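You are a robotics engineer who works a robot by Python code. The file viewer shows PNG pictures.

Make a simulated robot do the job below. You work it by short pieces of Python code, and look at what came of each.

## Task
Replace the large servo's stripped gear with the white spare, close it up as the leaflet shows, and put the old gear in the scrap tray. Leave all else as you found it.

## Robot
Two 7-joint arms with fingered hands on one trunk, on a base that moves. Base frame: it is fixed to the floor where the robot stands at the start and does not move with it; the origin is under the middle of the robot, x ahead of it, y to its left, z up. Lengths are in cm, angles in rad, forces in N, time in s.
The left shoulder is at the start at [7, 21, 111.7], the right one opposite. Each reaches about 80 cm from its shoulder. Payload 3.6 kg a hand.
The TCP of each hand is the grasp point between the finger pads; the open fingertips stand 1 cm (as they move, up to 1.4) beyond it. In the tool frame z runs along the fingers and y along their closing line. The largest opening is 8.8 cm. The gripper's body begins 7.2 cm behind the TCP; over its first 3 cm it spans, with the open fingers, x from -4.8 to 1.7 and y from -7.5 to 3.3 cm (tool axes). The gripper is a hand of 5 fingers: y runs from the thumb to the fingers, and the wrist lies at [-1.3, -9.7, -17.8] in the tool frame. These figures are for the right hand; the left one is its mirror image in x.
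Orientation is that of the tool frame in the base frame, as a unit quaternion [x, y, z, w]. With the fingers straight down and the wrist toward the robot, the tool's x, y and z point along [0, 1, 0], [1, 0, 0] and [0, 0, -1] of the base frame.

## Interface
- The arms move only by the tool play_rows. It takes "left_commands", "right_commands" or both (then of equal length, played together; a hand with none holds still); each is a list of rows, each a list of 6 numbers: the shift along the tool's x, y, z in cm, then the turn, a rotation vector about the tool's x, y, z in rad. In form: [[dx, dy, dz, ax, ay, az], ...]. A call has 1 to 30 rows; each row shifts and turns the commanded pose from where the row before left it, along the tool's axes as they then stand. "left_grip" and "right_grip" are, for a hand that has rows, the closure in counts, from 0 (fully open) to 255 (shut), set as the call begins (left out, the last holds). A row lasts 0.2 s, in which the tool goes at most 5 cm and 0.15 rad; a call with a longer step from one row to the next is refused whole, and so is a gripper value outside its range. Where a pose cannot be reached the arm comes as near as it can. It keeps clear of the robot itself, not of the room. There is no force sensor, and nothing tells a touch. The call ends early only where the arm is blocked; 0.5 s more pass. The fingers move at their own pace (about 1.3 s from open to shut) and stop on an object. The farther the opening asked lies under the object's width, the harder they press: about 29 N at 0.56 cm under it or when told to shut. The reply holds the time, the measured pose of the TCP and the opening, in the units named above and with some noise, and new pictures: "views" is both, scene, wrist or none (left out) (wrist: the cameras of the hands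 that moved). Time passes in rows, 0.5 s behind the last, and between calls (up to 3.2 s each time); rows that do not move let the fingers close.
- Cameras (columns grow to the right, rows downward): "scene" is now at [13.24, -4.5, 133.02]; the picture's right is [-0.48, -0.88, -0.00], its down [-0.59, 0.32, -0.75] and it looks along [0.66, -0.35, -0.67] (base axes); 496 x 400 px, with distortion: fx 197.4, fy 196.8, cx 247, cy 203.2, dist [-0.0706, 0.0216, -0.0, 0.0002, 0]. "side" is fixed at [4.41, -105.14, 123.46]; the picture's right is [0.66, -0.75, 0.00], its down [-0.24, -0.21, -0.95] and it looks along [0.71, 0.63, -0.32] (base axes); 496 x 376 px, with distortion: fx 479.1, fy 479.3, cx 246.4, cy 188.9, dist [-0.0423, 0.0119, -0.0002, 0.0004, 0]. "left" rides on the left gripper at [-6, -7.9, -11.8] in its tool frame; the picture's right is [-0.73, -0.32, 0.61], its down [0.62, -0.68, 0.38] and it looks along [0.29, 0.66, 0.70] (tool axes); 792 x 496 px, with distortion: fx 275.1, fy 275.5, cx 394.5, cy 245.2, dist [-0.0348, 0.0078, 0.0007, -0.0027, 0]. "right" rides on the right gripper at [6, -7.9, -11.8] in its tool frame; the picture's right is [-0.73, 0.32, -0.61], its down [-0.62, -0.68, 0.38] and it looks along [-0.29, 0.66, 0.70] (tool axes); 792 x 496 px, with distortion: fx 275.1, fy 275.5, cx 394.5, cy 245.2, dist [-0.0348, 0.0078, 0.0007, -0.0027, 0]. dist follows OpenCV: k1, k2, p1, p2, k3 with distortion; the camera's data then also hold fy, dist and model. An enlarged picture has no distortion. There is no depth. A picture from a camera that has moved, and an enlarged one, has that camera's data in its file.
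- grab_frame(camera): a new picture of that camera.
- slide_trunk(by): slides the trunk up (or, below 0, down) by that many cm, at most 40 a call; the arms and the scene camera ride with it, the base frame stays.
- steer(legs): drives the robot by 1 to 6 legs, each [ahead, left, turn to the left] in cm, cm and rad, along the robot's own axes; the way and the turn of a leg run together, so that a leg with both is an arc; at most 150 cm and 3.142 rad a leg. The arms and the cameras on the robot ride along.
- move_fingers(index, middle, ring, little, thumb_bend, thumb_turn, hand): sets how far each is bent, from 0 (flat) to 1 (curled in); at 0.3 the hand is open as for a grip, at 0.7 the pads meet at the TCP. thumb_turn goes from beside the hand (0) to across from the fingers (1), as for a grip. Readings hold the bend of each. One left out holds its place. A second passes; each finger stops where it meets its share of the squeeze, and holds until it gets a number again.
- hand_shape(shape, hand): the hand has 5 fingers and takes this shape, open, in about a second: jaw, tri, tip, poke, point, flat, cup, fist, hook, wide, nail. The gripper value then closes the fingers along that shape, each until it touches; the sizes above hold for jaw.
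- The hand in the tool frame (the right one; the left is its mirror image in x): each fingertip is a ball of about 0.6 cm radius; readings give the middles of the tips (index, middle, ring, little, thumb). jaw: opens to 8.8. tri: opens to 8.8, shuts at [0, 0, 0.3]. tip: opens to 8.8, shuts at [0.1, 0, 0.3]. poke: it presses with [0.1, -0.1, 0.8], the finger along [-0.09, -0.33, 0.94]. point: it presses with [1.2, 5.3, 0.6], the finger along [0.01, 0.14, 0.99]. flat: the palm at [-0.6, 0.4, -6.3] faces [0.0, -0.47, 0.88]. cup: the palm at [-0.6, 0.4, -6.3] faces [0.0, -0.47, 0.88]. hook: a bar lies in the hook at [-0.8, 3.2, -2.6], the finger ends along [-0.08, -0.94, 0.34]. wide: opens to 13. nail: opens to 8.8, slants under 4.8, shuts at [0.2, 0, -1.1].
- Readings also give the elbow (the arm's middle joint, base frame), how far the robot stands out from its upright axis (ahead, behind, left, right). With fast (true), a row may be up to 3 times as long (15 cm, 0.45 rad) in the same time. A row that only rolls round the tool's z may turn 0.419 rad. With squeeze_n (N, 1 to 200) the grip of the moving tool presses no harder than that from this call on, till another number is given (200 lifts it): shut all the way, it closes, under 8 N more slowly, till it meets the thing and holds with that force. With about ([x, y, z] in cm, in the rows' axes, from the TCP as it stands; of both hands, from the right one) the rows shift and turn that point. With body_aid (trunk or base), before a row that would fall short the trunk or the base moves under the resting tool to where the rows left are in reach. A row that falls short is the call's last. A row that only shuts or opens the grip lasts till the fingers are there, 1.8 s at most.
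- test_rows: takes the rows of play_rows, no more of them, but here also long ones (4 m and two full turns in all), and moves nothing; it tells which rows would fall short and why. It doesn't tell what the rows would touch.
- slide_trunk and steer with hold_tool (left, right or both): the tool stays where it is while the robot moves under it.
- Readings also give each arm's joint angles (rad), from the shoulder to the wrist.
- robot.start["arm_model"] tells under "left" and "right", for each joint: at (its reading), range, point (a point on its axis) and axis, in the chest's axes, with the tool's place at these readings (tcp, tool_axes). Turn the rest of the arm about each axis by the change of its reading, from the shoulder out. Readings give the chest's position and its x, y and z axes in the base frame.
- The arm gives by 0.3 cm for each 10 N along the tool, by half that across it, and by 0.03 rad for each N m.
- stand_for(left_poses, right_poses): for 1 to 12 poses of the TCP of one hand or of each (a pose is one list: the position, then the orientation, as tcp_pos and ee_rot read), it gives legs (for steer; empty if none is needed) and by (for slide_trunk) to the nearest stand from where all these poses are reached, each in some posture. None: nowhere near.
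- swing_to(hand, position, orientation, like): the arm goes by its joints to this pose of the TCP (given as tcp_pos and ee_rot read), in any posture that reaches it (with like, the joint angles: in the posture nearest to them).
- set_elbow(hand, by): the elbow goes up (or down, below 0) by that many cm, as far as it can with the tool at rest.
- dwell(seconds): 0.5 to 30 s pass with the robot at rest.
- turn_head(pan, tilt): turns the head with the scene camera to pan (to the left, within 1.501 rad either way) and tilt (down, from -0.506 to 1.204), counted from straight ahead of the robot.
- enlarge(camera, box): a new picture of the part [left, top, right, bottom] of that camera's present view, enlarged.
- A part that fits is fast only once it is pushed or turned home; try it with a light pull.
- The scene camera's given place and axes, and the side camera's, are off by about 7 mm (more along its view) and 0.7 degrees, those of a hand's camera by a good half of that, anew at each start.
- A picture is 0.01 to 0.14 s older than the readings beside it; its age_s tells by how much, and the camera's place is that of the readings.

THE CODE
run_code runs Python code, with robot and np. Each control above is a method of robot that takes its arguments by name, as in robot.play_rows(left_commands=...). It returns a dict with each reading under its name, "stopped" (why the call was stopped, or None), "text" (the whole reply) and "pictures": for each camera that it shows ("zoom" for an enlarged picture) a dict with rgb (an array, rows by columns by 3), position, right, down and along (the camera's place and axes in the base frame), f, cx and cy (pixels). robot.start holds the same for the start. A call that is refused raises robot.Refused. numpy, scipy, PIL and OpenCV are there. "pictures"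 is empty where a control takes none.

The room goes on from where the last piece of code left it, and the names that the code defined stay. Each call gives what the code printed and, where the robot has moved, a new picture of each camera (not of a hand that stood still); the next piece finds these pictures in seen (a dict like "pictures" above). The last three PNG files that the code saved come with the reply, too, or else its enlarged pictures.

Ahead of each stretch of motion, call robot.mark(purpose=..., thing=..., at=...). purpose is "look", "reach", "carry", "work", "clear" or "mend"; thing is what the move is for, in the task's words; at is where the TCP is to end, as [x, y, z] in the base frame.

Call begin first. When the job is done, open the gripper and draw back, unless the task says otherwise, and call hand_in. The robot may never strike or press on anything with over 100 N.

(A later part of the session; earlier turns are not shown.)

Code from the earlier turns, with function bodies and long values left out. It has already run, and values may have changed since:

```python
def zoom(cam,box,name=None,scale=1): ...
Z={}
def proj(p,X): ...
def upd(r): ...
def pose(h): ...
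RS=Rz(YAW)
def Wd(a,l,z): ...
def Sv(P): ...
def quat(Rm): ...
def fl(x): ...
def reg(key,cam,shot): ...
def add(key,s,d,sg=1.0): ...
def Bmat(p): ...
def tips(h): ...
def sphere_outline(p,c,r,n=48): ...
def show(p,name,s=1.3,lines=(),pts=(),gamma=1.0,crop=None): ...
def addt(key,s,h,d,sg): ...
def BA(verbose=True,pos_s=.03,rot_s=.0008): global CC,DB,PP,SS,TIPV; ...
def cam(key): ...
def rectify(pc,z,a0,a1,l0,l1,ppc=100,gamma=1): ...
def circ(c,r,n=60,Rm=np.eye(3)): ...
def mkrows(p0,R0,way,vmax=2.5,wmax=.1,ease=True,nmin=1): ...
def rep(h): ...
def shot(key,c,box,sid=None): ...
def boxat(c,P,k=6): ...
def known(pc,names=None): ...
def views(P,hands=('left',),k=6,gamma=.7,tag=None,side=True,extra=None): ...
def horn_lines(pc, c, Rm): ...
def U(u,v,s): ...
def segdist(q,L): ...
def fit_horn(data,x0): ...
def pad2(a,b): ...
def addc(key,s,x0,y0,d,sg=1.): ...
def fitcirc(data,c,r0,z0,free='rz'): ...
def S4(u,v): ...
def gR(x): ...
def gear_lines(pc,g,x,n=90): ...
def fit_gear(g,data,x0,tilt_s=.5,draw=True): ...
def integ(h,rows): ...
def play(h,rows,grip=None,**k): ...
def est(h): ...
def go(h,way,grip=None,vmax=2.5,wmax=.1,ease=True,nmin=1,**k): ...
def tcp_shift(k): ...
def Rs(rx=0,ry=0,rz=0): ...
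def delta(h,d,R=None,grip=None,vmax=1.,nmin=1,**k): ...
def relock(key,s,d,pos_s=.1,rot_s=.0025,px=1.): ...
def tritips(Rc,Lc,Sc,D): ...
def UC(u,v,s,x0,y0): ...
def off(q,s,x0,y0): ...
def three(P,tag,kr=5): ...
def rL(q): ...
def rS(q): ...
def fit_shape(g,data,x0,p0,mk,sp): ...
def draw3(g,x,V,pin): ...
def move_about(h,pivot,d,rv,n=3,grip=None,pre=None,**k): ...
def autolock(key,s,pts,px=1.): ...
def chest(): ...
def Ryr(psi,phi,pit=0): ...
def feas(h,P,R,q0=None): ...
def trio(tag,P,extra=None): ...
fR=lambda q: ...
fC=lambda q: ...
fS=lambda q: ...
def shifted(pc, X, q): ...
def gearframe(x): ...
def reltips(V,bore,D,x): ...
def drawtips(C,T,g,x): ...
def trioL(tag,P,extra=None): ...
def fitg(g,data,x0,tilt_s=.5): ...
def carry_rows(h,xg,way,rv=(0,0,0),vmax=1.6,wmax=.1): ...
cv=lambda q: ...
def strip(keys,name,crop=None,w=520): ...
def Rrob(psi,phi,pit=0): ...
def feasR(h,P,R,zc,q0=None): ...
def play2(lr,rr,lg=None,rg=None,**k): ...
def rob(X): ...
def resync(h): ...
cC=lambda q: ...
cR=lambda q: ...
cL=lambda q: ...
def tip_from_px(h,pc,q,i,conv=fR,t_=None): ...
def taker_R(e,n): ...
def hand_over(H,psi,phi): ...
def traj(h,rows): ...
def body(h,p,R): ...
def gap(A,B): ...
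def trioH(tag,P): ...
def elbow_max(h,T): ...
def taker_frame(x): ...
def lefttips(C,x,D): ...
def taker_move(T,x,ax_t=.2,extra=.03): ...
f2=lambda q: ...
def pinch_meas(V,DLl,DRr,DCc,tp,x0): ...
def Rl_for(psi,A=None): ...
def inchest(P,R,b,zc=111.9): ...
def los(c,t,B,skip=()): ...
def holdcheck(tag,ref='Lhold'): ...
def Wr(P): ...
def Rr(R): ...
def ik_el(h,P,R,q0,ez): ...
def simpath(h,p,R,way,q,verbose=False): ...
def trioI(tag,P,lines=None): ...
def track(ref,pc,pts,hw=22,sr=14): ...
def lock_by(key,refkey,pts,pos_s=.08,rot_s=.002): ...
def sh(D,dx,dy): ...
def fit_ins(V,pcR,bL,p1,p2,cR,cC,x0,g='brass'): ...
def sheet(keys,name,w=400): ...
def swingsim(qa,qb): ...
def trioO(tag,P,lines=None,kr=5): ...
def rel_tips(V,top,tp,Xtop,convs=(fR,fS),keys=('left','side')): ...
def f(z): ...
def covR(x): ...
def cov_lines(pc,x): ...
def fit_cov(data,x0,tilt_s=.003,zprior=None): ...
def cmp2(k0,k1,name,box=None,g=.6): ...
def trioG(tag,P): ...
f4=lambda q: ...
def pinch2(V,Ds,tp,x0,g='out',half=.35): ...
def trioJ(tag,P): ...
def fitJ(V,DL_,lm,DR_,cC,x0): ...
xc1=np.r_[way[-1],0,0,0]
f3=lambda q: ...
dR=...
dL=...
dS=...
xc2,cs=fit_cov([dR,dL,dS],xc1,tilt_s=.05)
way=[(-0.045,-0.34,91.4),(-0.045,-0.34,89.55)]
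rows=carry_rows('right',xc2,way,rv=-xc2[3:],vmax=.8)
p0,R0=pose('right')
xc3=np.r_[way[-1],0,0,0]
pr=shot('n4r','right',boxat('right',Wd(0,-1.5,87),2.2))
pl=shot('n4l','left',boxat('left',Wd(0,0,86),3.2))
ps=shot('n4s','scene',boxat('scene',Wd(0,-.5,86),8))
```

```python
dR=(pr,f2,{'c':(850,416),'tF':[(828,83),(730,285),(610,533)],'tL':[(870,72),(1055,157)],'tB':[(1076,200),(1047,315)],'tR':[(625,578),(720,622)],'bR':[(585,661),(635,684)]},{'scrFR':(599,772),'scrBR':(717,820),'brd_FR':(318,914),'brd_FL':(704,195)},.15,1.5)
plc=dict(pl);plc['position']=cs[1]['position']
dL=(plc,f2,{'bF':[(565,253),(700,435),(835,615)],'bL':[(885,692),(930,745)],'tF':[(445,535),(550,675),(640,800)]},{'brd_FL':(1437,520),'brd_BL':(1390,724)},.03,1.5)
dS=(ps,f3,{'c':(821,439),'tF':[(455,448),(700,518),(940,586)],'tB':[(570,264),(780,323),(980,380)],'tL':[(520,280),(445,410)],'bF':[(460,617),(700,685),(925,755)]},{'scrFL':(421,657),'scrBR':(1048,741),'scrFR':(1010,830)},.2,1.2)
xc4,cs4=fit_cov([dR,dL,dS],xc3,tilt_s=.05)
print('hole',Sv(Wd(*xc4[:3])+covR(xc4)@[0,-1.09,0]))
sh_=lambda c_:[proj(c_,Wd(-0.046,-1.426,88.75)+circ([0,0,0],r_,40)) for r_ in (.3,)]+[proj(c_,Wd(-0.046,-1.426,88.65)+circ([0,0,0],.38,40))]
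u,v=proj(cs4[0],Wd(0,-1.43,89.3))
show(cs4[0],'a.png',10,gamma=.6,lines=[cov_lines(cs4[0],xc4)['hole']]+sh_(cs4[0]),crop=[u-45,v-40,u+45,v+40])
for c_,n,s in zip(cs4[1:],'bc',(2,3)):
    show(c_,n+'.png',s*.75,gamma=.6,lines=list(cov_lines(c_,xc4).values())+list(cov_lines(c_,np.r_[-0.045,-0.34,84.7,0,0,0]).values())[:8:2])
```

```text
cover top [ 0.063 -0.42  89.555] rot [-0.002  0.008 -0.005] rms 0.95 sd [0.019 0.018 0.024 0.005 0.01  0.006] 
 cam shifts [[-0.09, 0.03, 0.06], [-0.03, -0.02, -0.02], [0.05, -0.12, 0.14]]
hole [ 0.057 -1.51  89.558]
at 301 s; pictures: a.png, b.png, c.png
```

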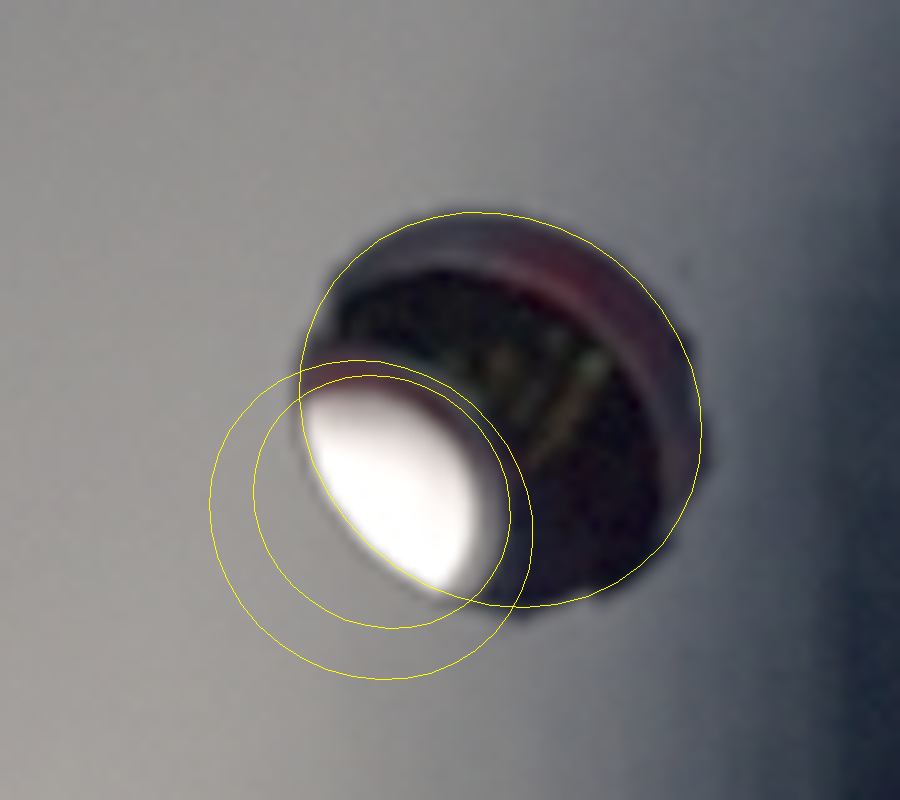

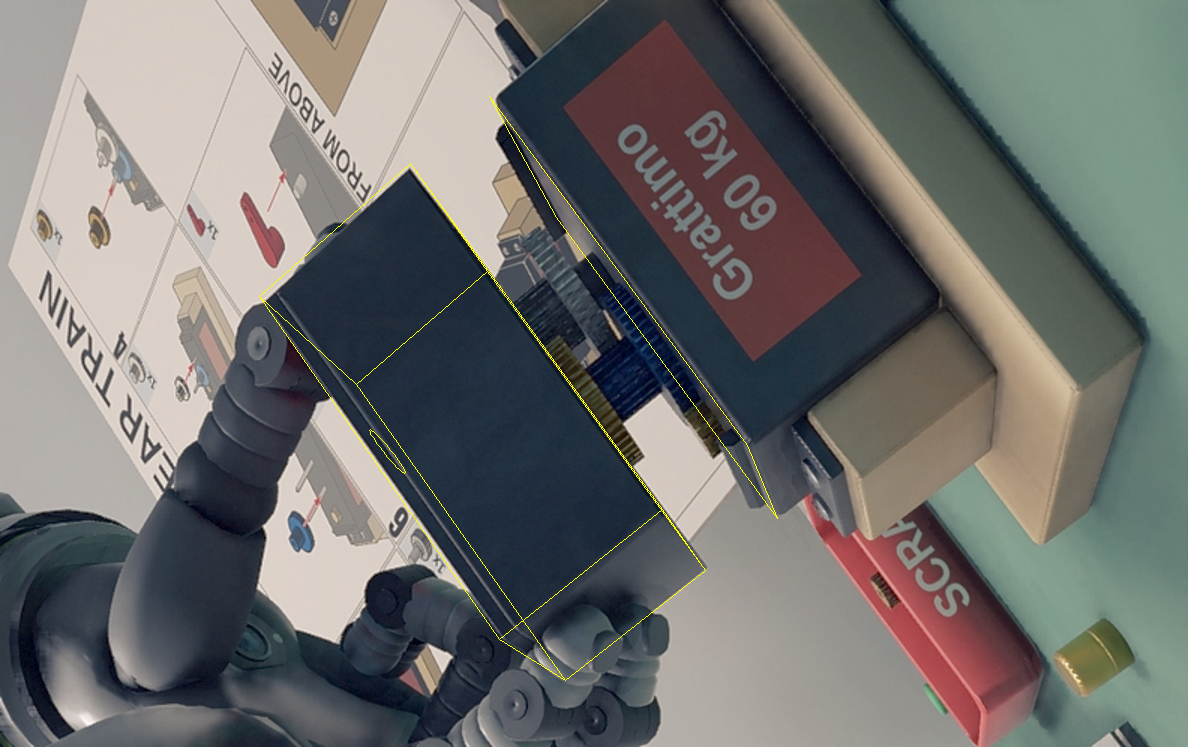

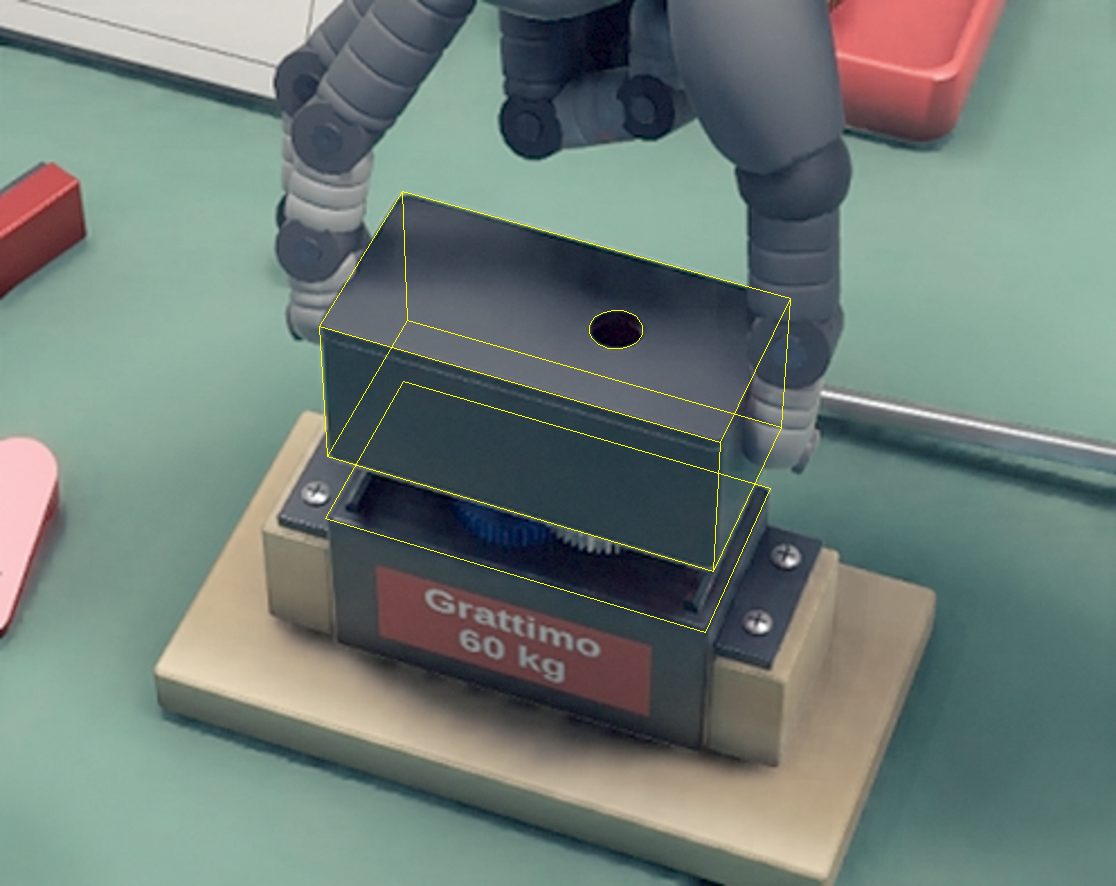

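```python
way=[(-0.05,-0.34,89.25),(-0.05,-0.34,88.45)]
rows=carry_rows('right',xc4,way,rv=(0.002,-0.004,0.003),vmax=.35)
print(np.round(rows,3))
r=play('right',rows)
xc5=np.r_[way[-1],0,0,0]
pr=shot('n5r','right',boxat('right',Wd(0,-1.5,86.5),2.2));show(pr,'a.png',2,gamma=.6)
pl=shot('n5l','left',boxat('left',Wd(0,0,86),3.2));show(pl,'b.png',2,gamma=.55)
ps=shot('n5s','scene',boxat('scene',Wd(0,-.5,86),8));show(ps,'c.png',3,gamma=.55)
```

```text
[[-0.008  0.037  0.157 -0.    -0.002 -0.002]
 [-0.042  0.038  0.248 -0.    -0.002 -0.002]
 [-0.114 -0.002  0.269  0.     0.     0.   ]
 [-0.102 -0.002  0.239  0.     0.     0.   ]
 [-0.063 -0.001  0.149  0.     0.     0.   ]]
right t 302.9 tcp [ 0.041 -0.113 87.47 ] rot [0.321 0.301 1.518] w 6.73 q [1.515, 0.314, -1.758, 1.117, -0.824, 0.967, 2.553]
   tips [[0.76, 3.73, 0.27], [-0.7, 3.82, 0.33], [-2.15, -0.4, -5.56], [-3.09, -0.5, -5.98], [0.02, -4.12, 0.25]] [0.41, 0.41, 1.0, 1.0, 0.38, 0.99]
   tipsS [[-0.64, 3.64, 87.54], [0.68, 3.69, 86.92], [-0.21, -4.23, 87.22]]
   meas-cmd [ 0.095  0.21  -0.195 -0.002 -0.003  0.003] mean [ 0.095  0.237 -0.08  -0.     0.001 -0.001]
at 303 s; pictures: scene, right, side, a.png, b.png, c.png
```

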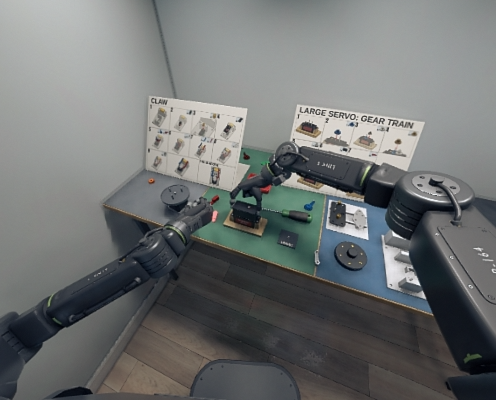

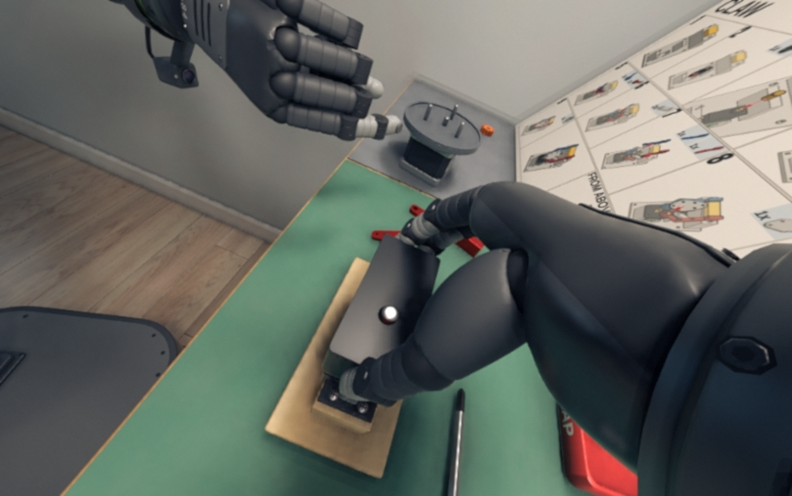

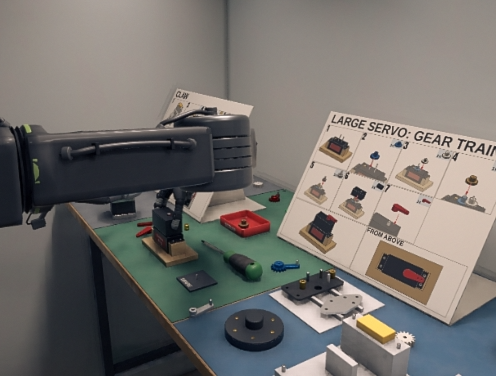

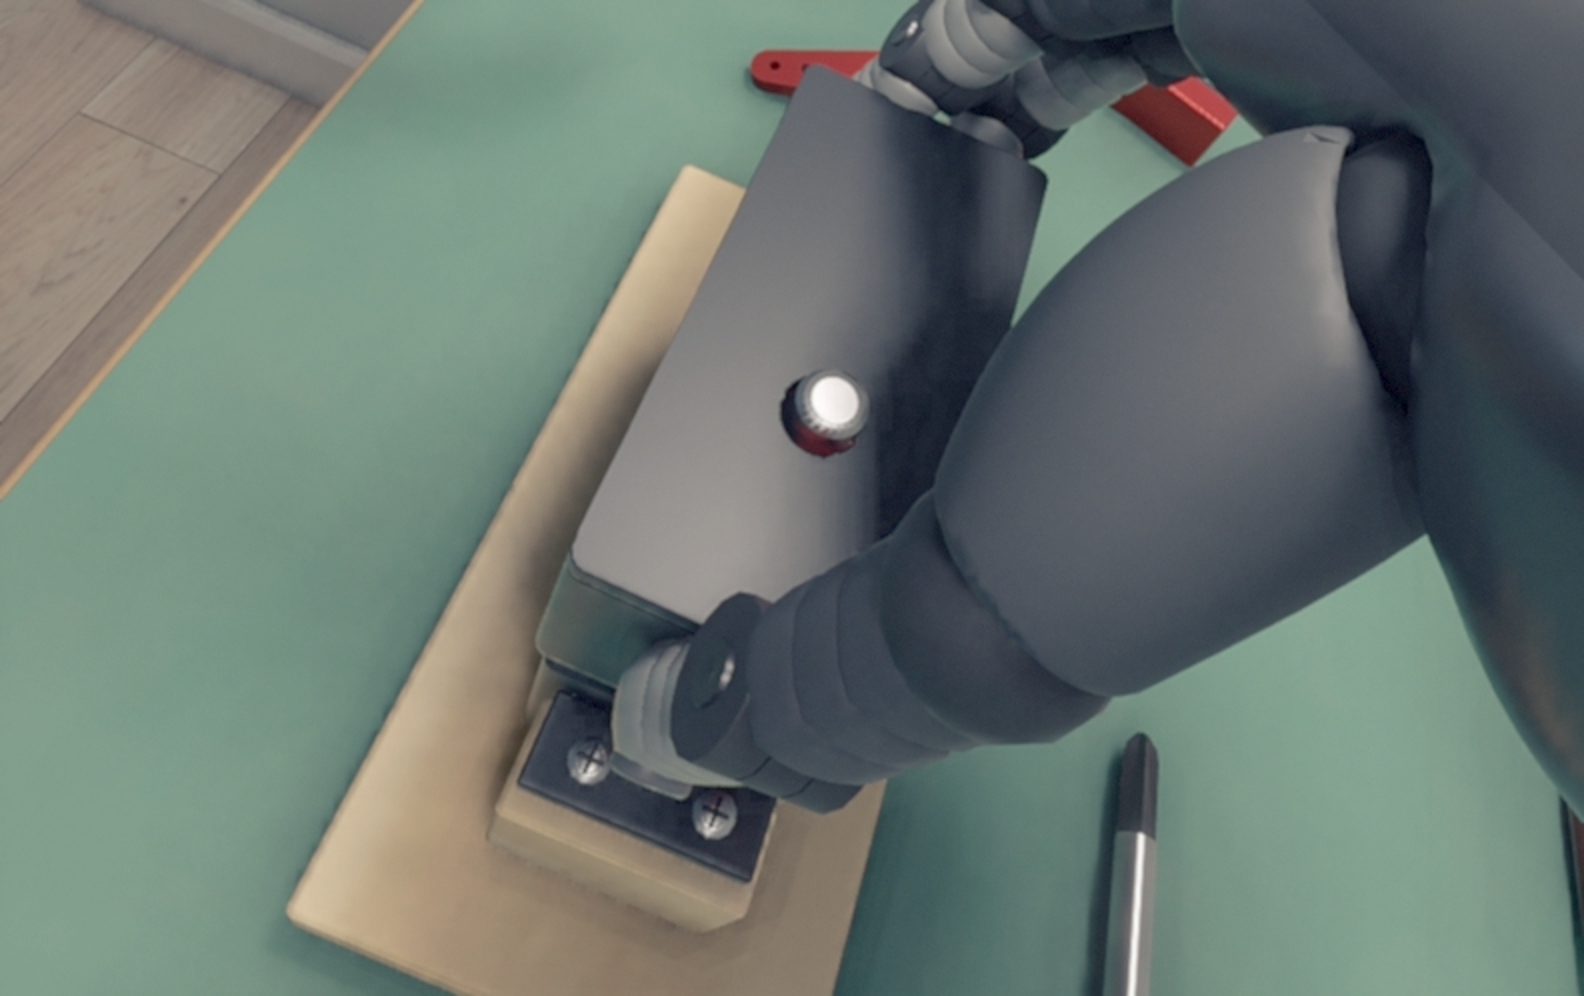

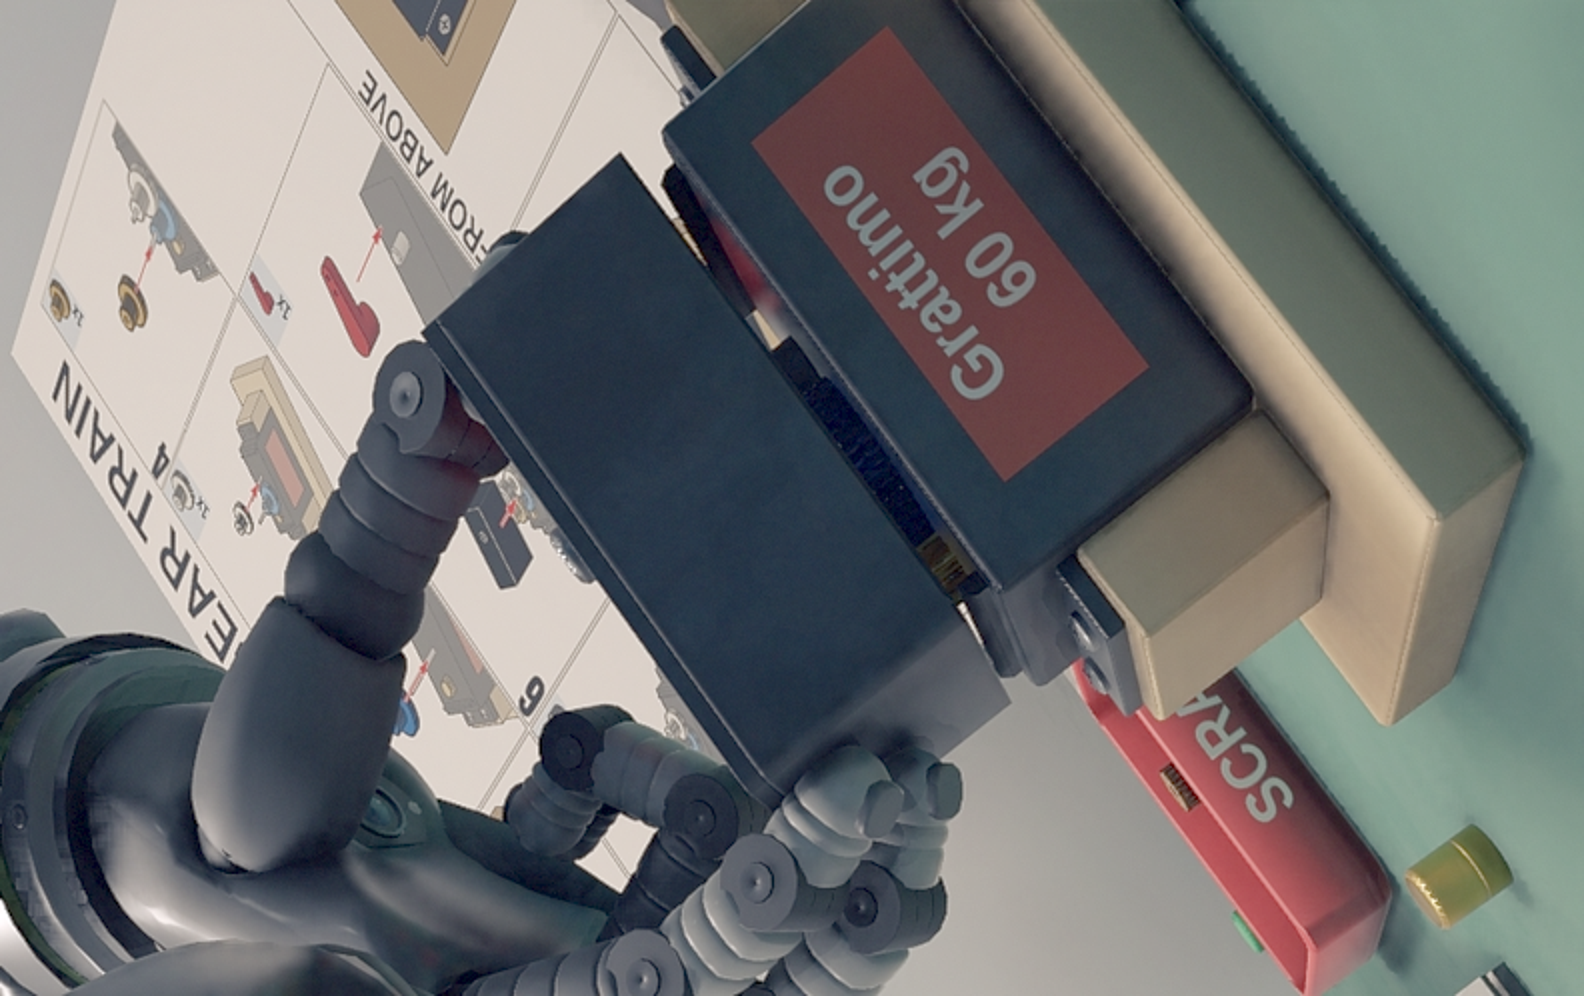

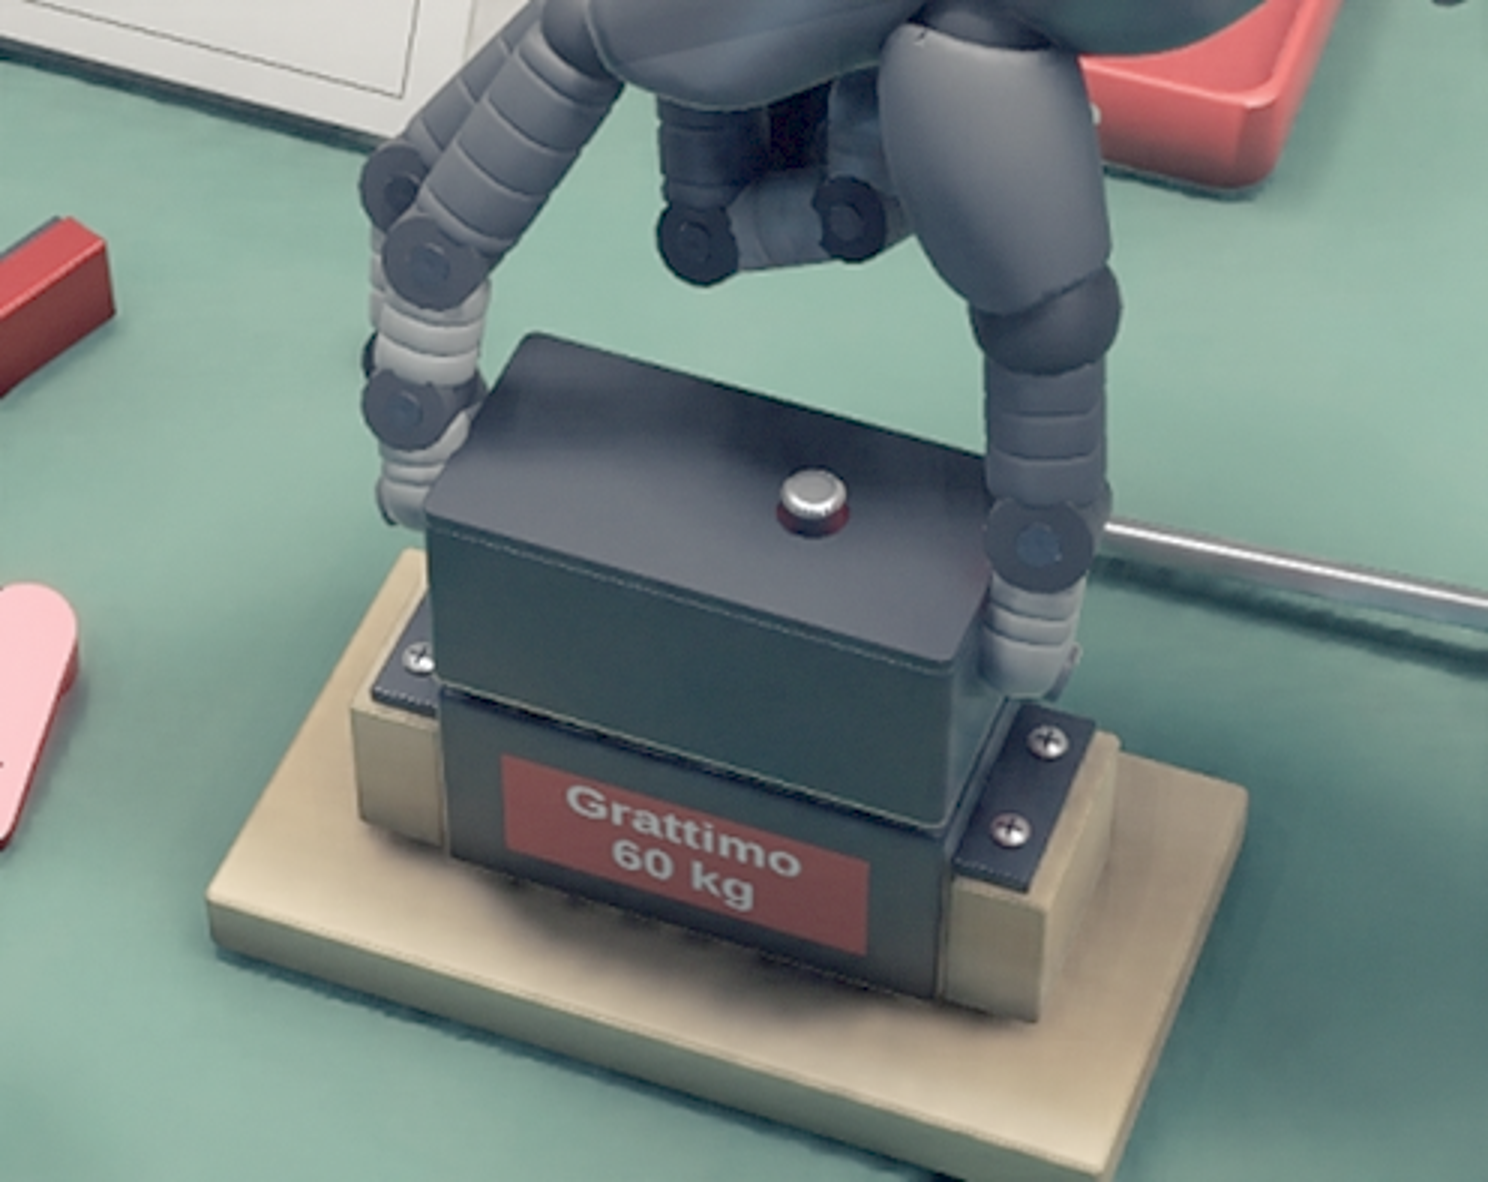

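```python
dR=(pr,f2,{'tF':[(797,85),(700,285),(582,535)],'tL':[(835,70),(1025,157)],'tB':[(1044,200),(1017,310)],'tR':[(595,578),(690,622)],'bR':[(557,661),(607,684)]},{'scrFR':(589,761),'scrBR':(714,813),'brd_FR':(287,912),'brd_FL':(689,165)},.15,1.5)
plc=dict(pl);plc['position']=cs[1]['position']
dL=(plc,f2,{'bF':[(640,180),(760,345),(940,593)],'bL':[(965,620),(1000,680)],'tF':[(500,455),(620,615),(720,750)]},{'brd_FL':(1437,520),'brd_BL':(1390,724)},.03,1.5)
dS=(ps,f3,{'tF':[(450,523),(700,596),(930,660)],'tB':[(560,336),(770,395),(970,452)],'tL':[(510,352),(440,480)],'bF':[(460,688),(700,759),(915,823)]},{'scrFL':(421,657),'scrBR':(1048,741),'scrFR':(1010,830)},.2,1.2)
xc6,cs6=fit_cov([dR,dL,dS],xc5,tilt_s=.05)
for c_,n,s in zip(cs6,'abc',(2,2,3)):
    show(c_,n+'.png',s*.75,gamma=.6,lines=list(cov_lines(c_,xc6).values())+list(cov_lines(c_,np.r_[-0.045,-0.34,84.7,0,0,0]).values())[:8:2])
```

```text
cover top [-0.141 -0.395 88.385] rot [-0.001  0.011  0.001] rms 0.96 sd [0.023 0.021 0.025 0.005 0.012 0.006] 
 cam shifts [[0.03, -0.03, -0.06], [-0.03, -0.02, -0.02], [0.11, -0.1, 0.09]]
at 303 s; pictures: a.png, b.png, c.png
```

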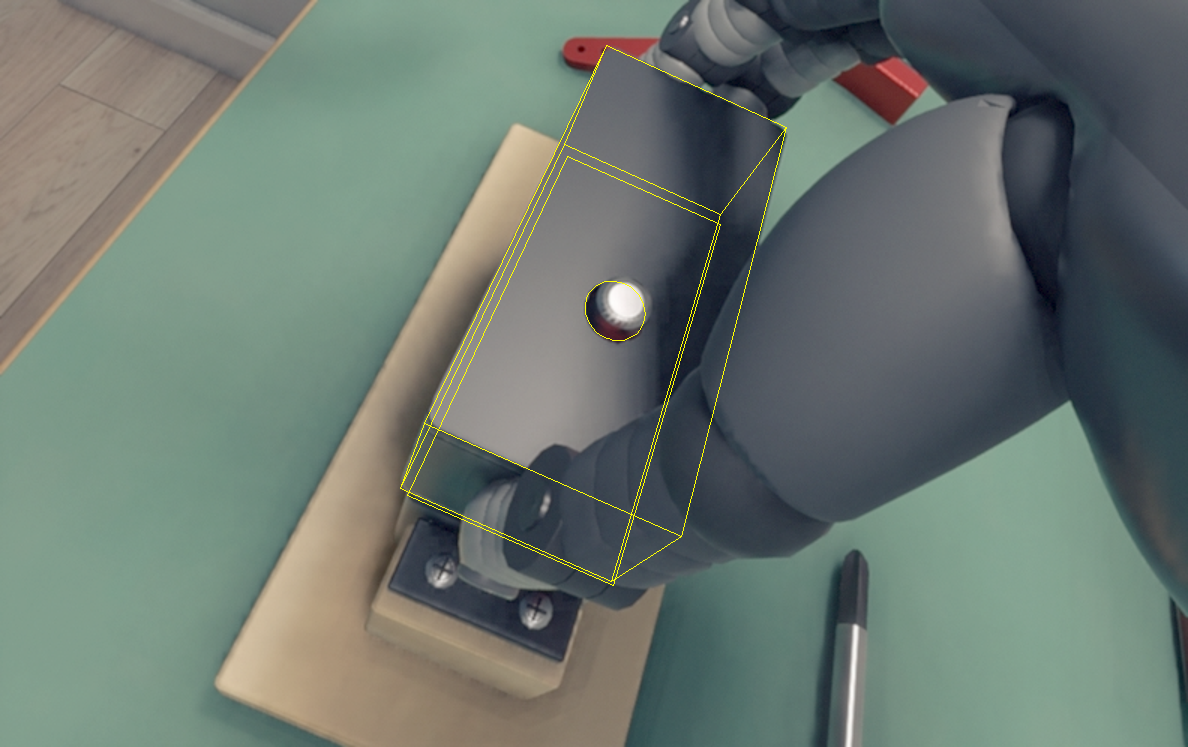

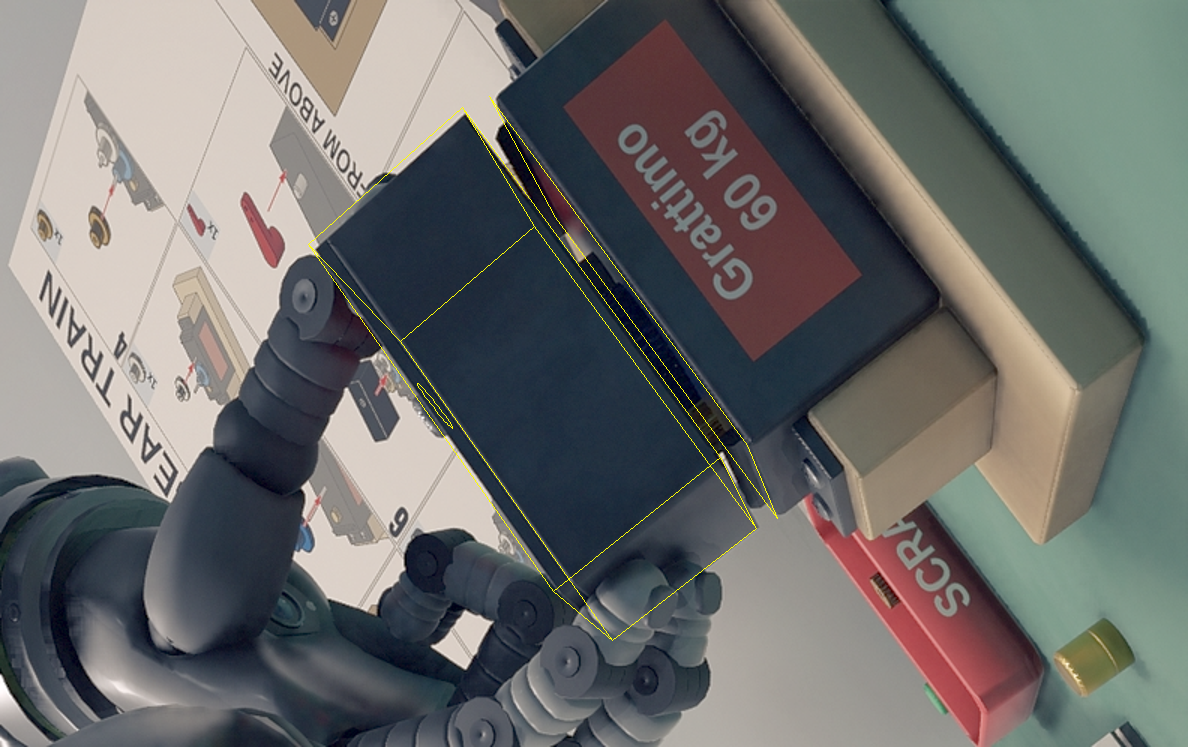

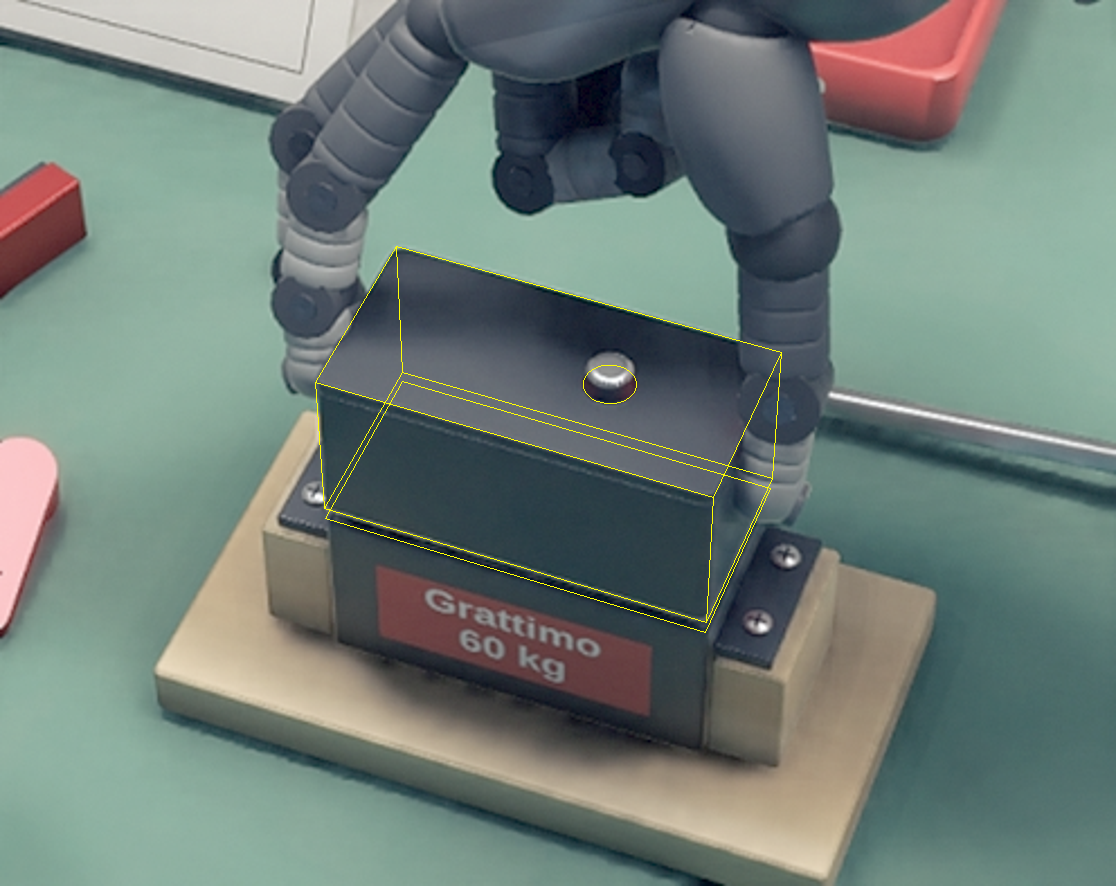

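```python
way=[(-0.06,-0.36,88.25),(-0.06,-0.36,87.85)]
rows=carry_rows('right',xc6,way,rv=(0,-0.005,0),vmax=.2)
print(np.round(rows,3))
p0,R0=pose('right')
robot.mark(purpose='work',thing='cover',at=fl(p0+RS@np.array([.08,.04,-.5])))
r=play('right',rows)
pr=shot('n6r','right',boxat('right',Wd(0,-1.5,86.5),2.2));show(pr,'a.png',1.5,gamma=.6)
pl=shot('n6l','left',boxat('left',Wd(0,0,86),3.2));show(pl,'b.png',2,gamma=.55)
ps=shot('n6s','scene',boxat('scene',Wd(0,-.5,86),8));show(ps,'c.png',3,gamma=.55)
```

```text
[[-0.087  0.025  0.061 -0.    -0.003 -0.   ]
 [-0.089  0.011  0.14  -0.    -0.002 -0.   ]
 [-0.067 -0.002  0.159  0.     0.     0.   ]
 [-0.042 -0.001  0.101  0.     0.     0.   ]]
right t 304.0 tcp [ 0.137 -0.045 87.11 ] rot [0.323 0.299 1.518] w 6.69 q [1.506, 0.307, -1.758, 1.105, -0.822, 0.967, 2.543]
   tips [[0.76, 3.73, 0.27], [-0.7, 3.82, 0.33], [-2.15, -0.4, -5.56], [-3.09, -0.5, -5.98], [-0.08, -4.38, 0.27]] [0.42, 0.41, 1.0, 1.0, 0.38, 0.99]
   tipsS [[-0.55, 3.71, 87.19], [0.78, 3.76, 86.57], [-0.04, -4.42, 86.79]]
   meas-cmd [ 0.105  0.242 -0.02   0.     0.002  0.002] mean [ 0.1    0.251 -0.078 -0.     0.001 -0.   ]
at 304 s; pictures: scene, right, side, a.png, b.png, c.png
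```

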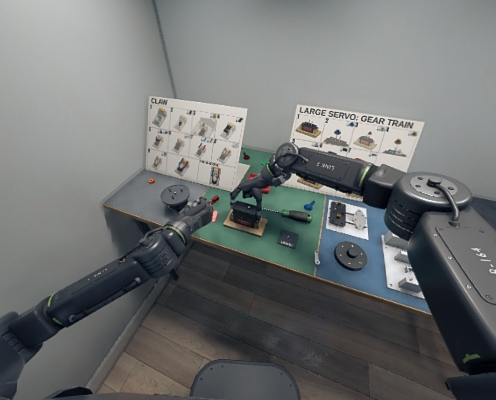

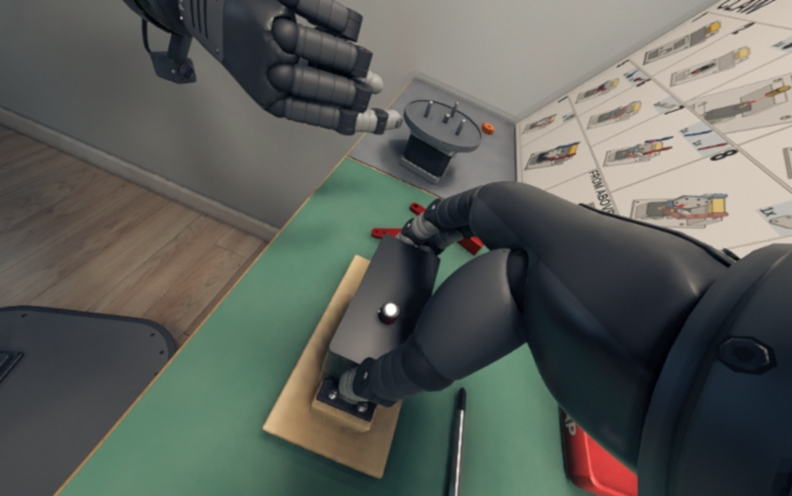

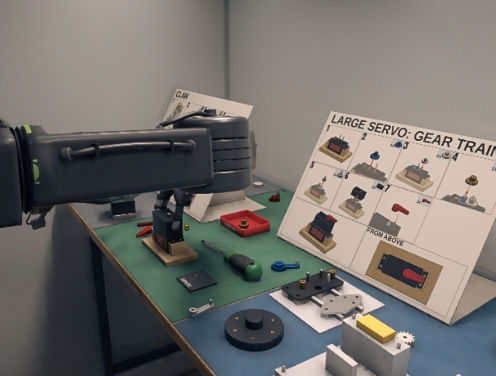

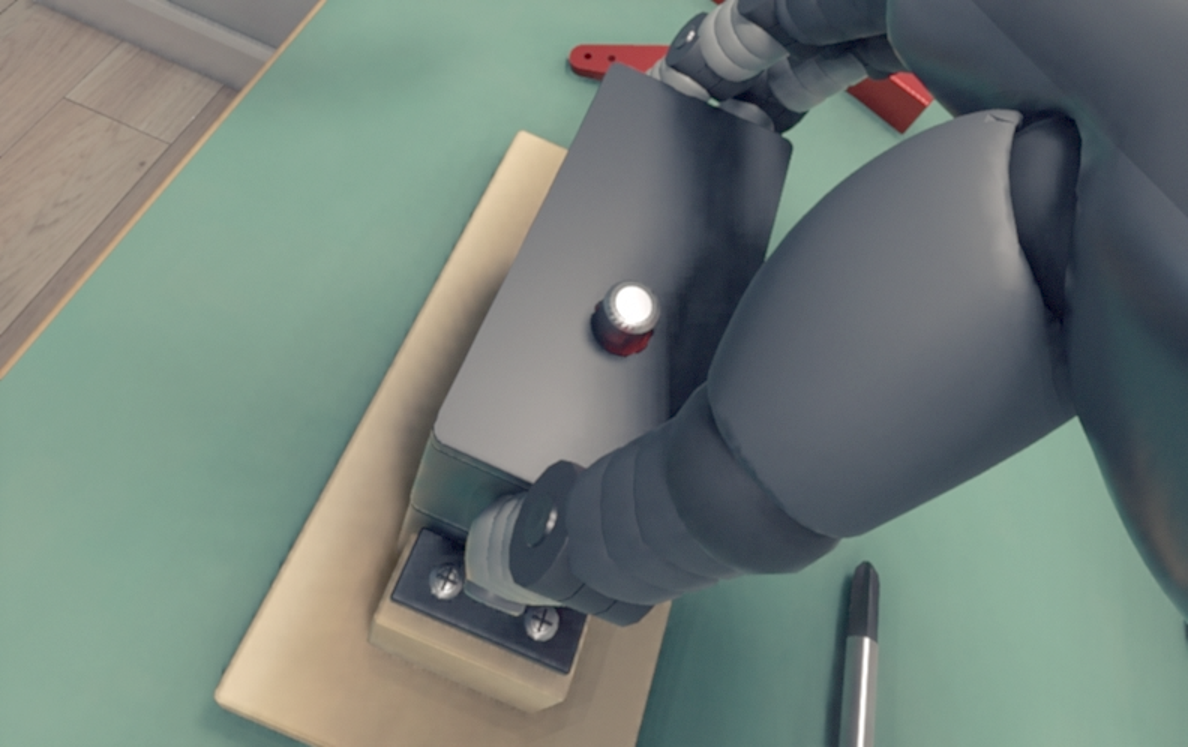

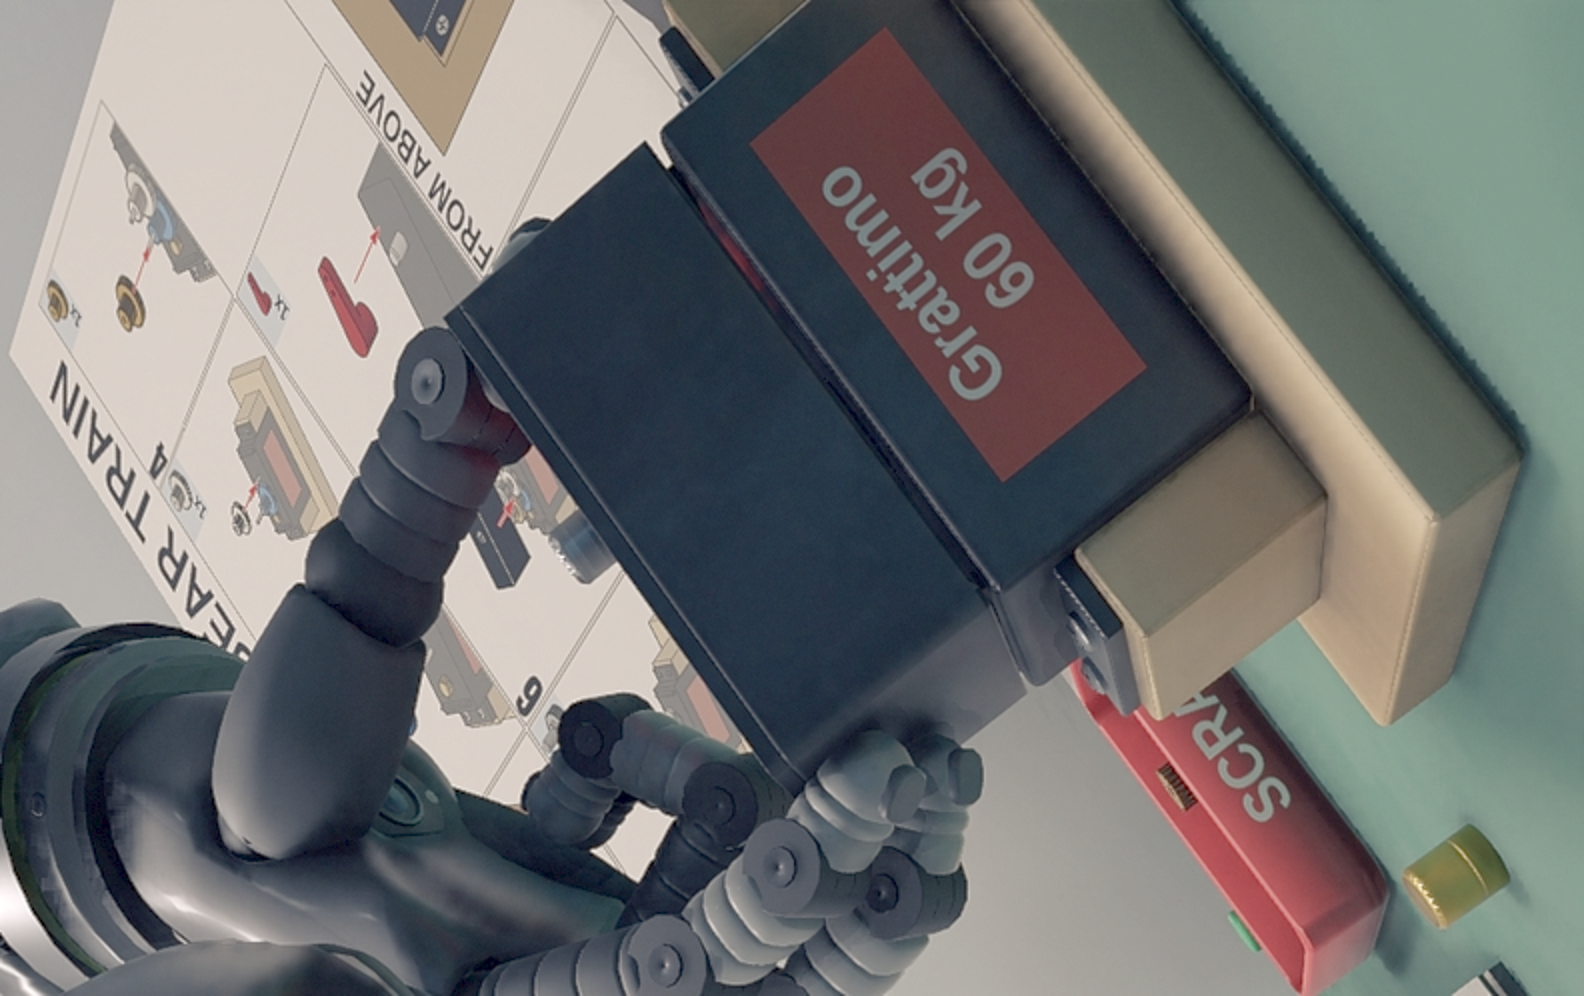

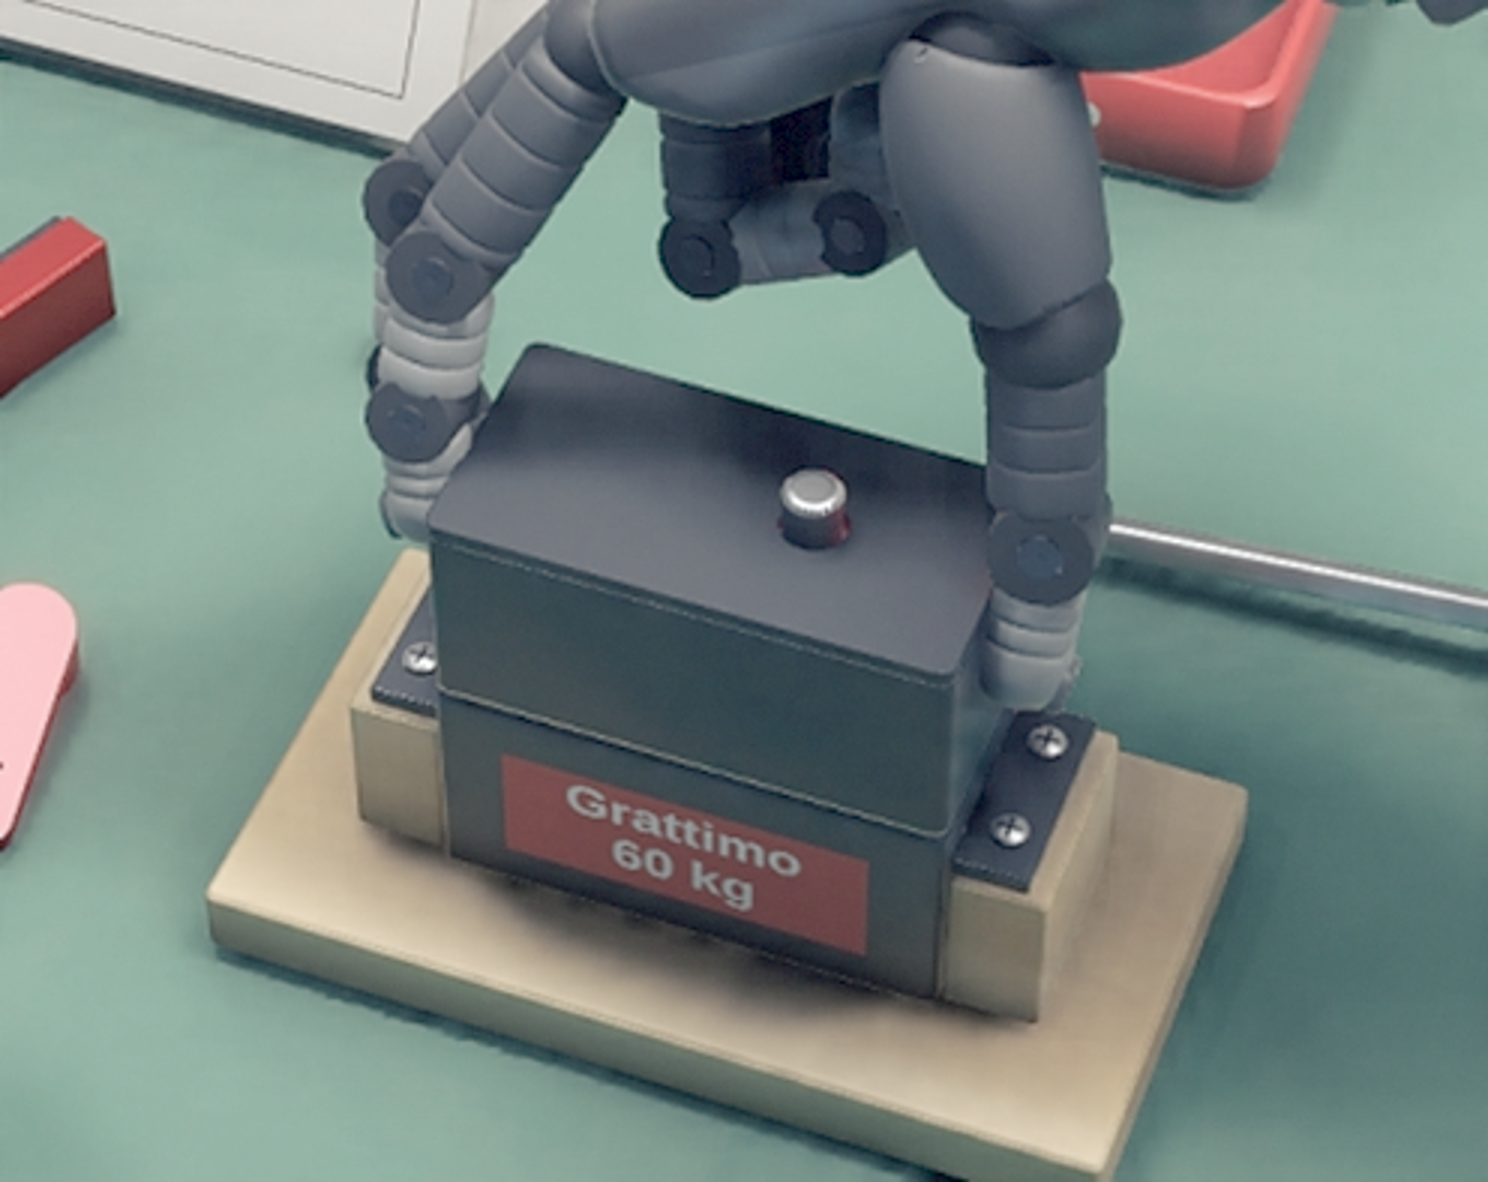

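```python
LB=boxat('left',Wd(-1,0,85),5.5)
Z['g0']=zoom('left',LB)
p,R=est('right');dz=fl(np.r_[R.T@[0,0,-.15],0,0,0])
rows=[[0.]*6]*2+[dz]*4
r=play('right',rows,255,squeeze_n=20)
Z['g1']=zoom('left',LB);cmp2('g0','g1','a.png',g=.5)
ps=shot('n7s','scene',boxat('scene',Wd(0,-.5,86),8));show(ps,'c.png',2,gamma=.55)
pr=shot('n7r','right',boxat('right',Wd(0,-1.5,86.5),2.2));show(pr,'b.png',1.5,gamma=.6)
```

```text
right t 305.5 tcp [-0.004 -0.136 87.   ] rot [0.328 0.295 1.517] w 6.56 q [1.497, 0.302, -1.754, 1.091, -0.82, 0.969, 2.532]
   tips [[0.76, 3.63, 0.38], [-0.72, 3.73, 0.35], [-2.15, -0.4, -5.56], [-3.09, -0.5, -5.98], [0.04, -4.23, 0.12]] [0.42, 0.42, 1.0, 1.0, 0.39, 0.99]
   tipsS [[-0.73, 3.52, 87.0], [0.65, 3.58, 86.45], [-0.23, -4.36, 86.84]]
   meas-cmd [-0.037  0.152  0.47   0.006  0.003  0.001] mean [ 0.088  0.251 -0.014  0.001  0.001  0.   ]
at 305 s; pictures: scene, side, a.png, c.png, b.png
```

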